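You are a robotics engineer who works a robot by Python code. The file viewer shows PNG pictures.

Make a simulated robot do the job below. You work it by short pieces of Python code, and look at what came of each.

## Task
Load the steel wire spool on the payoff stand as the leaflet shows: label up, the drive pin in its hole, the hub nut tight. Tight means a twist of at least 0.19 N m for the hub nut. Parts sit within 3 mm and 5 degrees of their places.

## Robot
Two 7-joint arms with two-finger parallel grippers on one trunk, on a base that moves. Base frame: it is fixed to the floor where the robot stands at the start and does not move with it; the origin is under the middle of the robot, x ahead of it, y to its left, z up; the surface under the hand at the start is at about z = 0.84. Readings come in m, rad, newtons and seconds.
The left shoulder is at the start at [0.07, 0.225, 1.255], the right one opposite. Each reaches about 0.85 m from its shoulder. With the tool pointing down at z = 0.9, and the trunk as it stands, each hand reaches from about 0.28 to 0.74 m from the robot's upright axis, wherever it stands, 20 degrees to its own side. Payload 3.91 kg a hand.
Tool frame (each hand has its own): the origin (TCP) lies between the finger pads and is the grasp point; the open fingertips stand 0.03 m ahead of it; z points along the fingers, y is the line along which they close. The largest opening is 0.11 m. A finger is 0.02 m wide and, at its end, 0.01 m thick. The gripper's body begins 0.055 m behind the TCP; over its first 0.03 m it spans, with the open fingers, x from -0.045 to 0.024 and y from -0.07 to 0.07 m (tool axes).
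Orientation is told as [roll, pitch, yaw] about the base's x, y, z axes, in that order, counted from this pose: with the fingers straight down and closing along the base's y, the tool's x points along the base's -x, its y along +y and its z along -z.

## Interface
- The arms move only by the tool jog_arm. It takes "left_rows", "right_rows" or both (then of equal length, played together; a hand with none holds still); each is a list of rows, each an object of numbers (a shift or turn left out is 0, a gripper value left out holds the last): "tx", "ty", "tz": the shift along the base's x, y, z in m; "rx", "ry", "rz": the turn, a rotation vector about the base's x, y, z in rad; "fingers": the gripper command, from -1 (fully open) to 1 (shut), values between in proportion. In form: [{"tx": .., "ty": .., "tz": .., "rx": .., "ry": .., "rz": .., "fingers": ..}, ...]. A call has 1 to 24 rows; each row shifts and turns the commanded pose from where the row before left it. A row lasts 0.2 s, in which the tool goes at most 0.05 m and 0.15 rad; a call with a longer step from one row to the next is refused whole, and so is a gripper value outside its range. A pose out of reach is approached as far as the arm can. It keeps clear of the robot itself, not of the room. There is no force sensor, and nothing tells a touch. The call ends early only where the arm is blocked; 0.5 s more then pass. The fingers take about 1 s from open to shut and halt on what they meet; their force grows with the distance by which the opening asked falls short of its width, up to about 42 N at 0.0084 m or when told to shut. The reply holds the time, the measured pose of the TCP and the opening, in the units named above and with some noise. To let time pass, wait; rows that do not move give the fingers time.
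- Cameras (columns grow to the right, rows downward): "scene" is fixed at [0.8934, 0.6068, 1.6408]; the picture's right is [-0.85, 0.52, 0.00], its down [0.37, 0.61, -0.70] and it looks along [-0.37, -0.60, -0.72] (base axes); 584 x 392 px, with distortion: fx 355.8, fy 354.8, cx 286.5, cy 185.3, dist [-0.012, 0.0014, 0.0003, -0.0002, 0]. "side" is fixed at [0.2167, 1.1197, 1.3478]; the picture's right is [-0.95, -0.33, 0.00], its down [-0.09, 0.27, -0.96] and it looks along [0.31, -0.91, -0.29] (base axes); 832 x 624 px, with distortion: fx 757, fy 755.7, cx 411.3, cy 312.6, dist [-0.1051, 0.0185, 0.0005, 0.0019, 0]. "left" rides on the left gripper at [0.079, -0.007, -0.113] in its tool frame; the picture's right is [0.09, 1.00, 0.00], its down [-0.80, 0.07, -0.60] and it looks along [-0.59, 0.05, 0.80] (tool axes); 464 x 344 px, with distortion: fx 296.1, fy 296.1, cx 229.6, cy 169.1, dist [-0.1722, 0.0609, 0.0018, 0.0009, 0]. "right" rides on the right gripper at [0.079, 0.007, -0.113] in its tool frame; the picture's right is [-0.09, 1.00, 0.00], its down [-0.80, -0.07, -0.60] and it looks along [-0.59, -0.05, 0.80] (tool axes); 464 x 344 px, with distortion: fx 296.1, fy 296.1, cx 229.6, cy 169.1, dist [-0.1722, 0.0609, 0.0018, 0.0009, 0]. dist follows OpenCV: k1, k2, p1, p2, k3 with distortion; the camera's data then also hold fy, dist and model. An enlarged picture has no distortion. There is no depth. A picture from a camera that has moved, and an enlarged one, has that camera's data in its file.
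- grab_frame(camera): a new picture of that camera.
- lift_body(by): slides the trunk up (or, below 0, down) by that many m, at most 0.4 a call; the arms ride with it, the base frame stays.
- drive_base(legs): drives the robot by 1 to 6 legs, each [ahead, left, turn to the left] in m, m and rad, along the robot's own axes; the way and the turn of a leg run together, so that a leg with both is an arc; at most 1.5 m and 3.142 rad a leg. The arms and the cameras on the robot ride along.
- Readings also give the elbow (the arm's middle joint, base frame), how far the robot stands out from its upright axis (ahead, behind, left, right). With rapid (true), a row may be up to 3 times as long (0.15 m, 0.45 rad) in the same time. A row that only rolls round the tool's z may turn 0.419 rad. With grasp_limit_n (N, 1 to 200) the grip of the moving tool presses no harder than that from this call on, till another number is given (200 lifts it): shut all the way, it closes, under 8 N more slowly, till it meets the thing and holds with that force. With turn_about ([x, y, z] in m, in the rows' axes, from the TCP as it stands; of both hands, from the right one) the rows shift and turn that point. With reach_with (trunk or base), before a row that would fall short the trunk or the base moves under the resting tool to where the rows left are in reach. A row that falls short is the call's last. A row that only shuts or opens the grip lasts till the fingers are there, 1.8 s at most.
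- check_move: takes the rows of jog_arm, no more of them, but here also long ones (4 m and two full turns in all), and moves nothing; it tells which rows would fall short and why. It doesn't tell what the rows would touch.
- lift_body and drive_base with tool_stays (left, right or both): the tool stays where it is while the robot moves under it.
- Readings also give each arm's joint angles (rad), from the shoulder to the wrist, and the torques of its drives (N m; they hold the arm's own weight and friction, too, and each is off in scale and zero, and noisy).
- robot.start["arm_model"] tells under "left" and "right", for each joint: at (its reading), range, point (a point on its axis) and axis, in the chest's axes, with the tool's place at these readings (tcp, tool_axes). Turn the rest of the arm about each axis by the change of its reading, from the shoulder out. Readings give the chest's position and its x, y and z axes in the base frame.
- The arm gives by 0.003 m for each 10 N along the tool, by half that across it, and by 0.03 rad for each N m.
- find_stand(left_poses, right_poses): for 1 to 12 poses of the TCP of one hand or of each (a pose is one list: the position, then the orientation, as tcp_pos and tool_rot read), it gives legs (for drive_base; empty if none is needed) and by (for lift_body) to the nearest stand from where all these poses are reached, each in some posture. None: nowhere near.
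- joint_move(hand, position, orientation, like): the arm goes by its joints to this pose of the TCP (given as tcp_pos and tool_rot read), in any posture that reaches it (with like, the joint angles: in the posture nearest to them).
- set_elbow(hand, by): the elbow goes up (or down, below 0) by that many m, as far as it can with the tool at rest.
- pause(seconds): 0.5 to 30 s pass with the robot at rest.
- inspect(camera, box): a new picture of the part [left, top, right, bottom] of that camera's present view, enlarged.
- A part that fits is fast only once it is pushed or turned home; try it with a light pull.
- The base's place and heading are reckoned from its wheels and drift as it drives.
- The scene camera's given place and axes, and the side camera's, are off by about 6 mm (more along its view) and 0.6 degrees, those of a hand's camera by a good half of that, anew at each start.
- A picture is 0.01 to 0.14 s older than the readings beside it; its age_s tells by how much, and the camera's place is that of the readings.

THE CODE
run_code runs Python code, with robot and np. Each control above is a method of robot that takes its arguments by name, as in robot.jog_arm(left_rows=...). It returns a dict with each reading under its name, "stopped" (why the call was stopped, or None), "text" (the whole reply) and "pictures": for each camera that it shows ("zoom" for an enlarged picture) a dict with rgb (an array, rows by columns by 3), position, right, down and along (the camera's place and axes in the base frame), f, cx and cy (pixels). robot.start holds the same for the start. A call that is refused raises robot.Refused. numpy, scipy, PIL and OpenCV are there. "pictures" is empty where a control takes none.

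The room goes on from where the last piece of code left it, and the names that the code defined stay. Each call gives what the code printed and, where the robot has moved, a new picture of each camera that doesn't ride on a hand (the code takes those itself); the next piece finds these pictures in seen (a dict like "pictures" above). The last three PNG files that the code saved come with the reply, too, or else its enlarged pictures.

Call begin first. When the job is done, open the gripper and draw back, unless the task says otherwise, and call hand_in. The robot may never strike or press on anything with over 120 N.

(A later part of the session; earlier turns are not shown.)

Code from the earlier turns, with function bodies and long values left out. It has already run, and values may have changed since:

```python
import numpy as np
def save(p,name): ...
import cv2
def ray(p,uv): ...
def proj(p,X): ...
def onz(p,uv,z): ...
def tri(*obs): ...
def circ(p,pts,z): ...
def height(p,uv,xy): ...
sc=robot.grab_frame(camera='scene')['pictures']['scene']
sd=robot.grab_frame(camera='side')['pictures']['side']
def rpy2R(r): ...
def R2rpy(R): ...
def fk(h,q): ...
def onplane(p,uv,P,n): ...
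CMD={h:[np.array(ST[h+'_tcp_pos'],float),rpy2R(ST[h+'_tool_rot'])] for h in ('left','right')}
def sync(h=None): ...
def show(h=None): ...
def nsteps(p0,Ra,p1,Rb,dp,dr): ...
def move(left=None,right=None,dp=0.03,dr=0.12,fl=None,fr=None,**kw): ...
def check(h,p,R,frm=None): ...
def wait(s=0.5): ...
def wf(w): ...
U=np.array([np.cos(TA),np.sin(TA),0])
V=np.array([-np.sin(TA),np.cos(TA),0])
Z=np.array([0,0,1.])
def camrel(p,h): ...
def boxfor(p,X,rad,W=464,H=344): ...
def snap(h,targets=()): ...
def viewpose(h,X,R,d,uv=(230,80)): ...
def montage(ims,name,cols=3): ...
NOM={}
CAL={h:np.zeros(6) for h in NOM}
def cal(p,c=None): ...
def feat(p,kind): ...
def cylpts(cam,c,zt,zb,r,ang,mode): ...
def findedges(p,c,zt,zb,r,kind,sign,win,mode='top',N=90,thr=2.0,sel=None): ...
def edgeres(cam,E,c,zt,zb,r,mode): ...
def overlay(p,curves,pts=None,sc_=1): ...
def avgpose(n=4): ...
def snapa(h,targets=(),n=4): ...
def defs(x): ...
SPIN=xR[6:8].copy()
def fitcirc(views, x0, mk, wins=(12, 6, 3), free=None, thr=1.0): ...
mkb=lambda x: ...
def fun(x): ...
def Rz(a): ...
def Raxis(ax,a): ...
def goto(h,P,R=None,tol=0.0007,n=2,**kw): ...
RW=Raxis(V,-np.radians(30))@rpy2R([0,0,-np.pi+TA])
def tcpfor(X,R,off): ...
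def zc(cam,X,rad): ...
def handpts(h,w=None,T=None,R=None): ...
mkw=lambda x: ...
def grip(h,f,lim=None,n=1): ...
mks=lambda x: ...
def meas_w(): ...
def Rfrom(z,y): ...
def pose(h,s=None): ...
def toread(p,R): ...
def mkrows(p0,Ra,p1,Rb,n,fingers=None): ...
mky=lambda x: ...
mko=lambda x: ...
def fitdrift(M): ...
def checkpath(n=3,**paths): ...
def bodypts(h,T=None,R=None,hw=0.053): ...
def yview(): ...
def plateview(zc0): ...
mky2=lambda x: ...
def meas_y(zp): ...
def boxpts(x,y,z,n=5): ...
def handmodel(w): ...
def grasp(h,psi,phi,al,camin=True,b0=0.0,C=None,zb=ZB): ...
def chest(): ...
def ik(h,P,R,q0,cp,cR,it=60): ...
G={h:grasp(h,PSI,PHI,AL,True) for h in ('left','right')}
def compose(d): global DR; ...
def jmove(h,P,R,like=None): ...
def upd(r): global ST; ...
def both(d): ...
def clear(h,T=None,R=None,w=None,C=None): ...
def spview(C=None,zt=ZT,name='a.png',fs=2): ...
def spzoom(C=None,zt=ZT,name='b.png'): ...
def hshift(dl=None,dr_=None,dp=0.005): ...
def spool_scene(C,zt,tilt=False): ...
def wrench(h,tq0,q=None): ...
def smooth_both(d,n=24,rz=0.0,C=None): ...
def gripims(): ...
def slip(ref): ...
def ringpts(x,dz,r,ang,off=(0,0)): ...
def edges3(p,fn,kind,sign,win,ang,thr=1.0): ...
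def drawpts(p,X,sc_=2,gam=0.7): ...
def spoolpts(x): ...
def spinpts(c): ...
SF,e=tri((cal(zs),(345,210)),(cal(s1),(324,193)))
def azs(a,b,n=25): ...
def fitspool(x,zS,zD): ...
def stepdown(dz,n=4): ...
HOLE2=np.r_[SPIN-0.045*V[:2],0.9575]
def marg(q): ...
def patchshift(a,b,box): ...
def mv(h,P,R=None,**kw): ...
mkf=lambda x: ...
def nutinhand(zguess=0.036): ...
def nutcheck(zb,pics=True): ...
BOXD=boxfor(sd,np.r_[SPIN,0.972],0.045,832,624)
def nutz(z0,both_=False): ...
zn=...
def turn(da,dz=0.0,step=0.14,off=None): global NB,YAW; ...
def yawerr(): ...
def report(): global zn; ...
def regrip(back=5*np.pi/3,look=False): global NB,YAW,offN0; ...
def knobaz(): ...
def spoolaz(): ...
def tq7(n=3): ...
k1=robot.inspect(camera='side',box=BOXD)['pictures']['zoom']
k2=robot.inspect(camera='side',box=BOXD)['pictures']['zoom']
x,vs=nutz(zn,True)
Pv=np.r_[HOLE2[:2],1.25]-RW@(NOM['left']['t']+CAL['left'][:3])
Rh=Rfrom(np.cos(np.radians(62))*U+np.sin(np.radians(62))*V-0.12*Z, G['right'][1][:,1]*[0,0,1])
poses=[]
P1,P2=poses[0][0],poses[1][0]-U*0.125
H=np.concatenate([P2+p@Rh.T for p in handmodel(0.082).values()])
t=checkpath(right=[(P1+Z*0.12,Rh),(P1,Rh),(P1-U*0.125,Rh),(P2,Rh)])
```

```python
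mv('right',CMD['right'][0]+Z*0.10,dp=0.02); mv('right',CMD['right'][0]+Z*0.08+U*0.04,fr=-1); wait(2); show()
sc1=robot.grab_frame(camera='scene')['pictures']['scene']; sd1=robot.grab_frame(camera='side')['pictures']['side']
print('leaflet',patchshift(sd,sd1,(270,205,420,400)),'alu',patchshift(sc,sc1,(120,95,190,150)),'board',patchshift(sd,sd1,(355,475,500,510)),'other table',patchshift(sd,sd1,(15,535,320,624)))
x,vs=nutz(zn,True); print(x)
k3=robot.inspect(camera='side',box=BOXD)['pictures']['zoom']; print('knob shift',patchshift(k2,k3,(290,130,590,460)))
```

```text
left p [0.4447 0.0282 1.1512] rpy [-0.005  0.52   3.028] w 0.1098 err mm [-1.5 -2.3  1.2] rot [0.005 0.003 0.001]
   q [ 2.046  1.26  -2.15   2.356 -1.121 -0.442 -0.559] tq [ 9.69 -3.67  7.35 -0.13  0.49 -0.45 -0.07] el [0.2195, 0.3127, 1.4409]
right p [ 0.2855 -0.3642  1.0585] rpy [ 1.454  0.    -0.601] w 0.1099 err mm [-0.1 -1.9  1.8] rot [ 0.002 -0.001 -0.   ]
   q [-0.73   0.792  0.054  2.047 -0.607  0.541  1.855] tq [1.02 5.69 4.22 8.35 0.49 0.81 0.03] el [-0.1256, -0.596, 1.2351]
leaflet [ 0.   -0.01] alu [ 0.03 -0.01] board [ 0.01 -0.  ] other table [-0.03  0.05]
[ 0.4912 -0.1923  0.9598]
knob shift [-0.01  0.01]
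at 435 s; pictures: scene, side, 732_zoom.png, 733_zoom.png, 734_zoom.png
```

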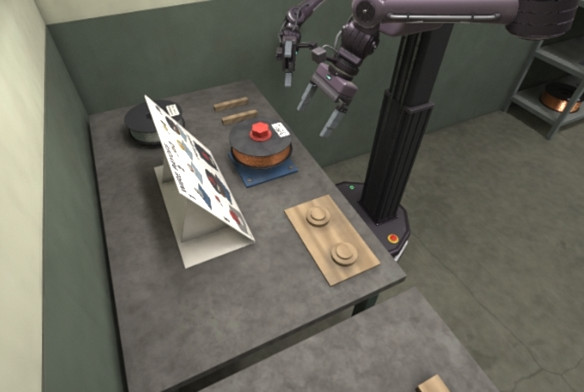

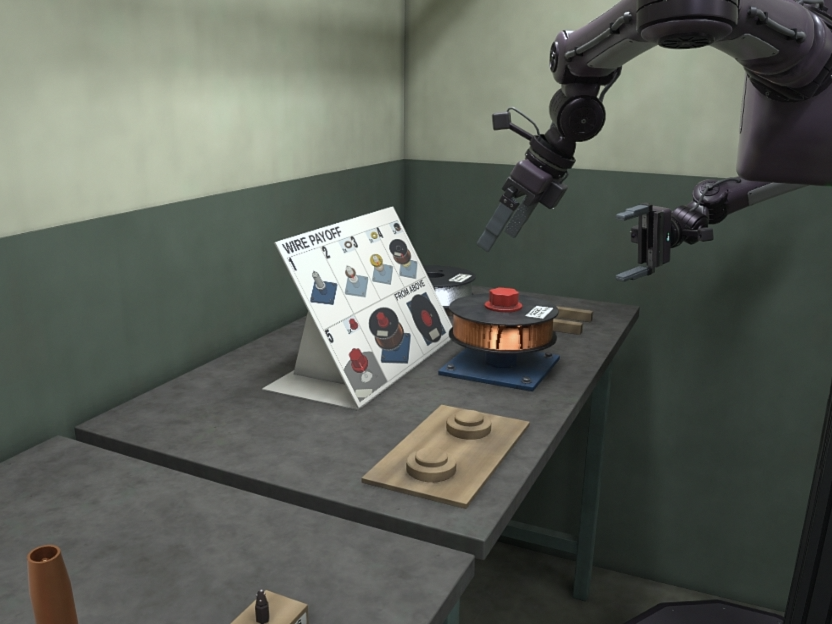

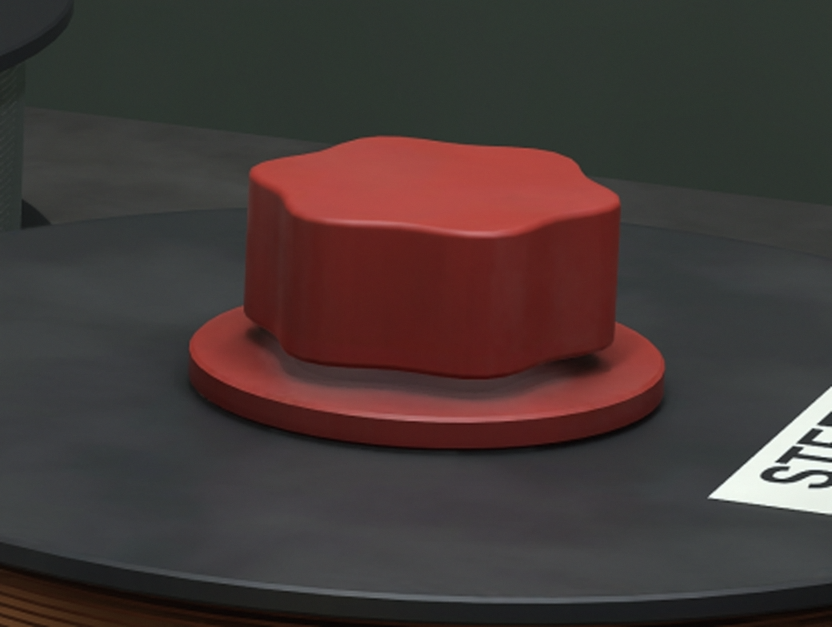

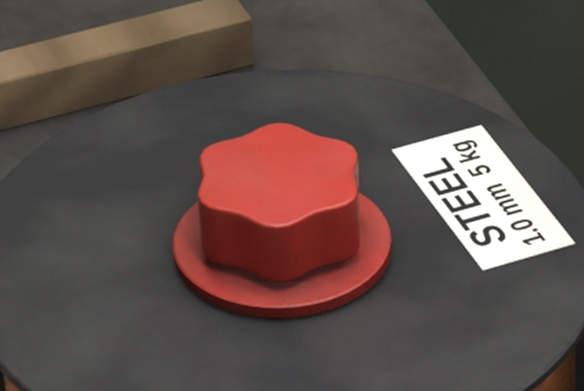

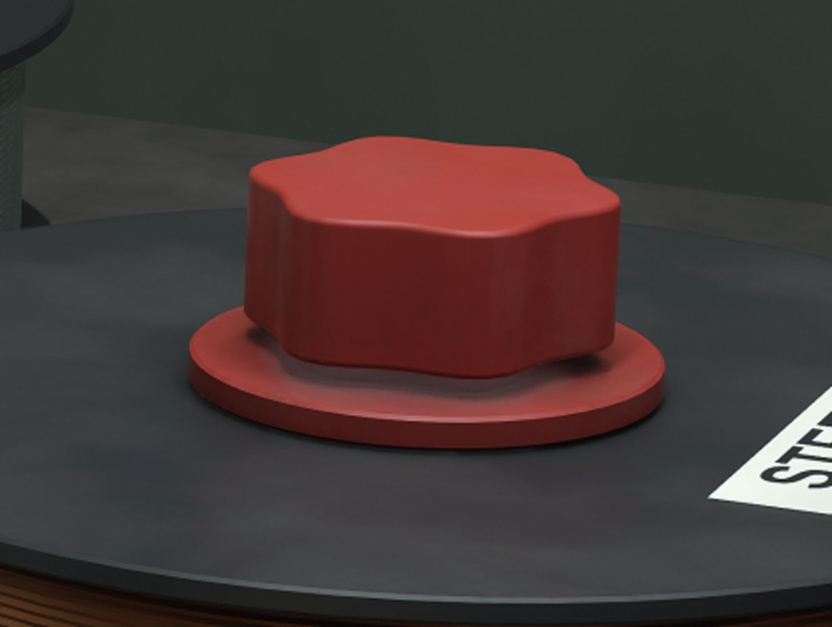

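Request:
hand_in()

```text
Handed in.
```

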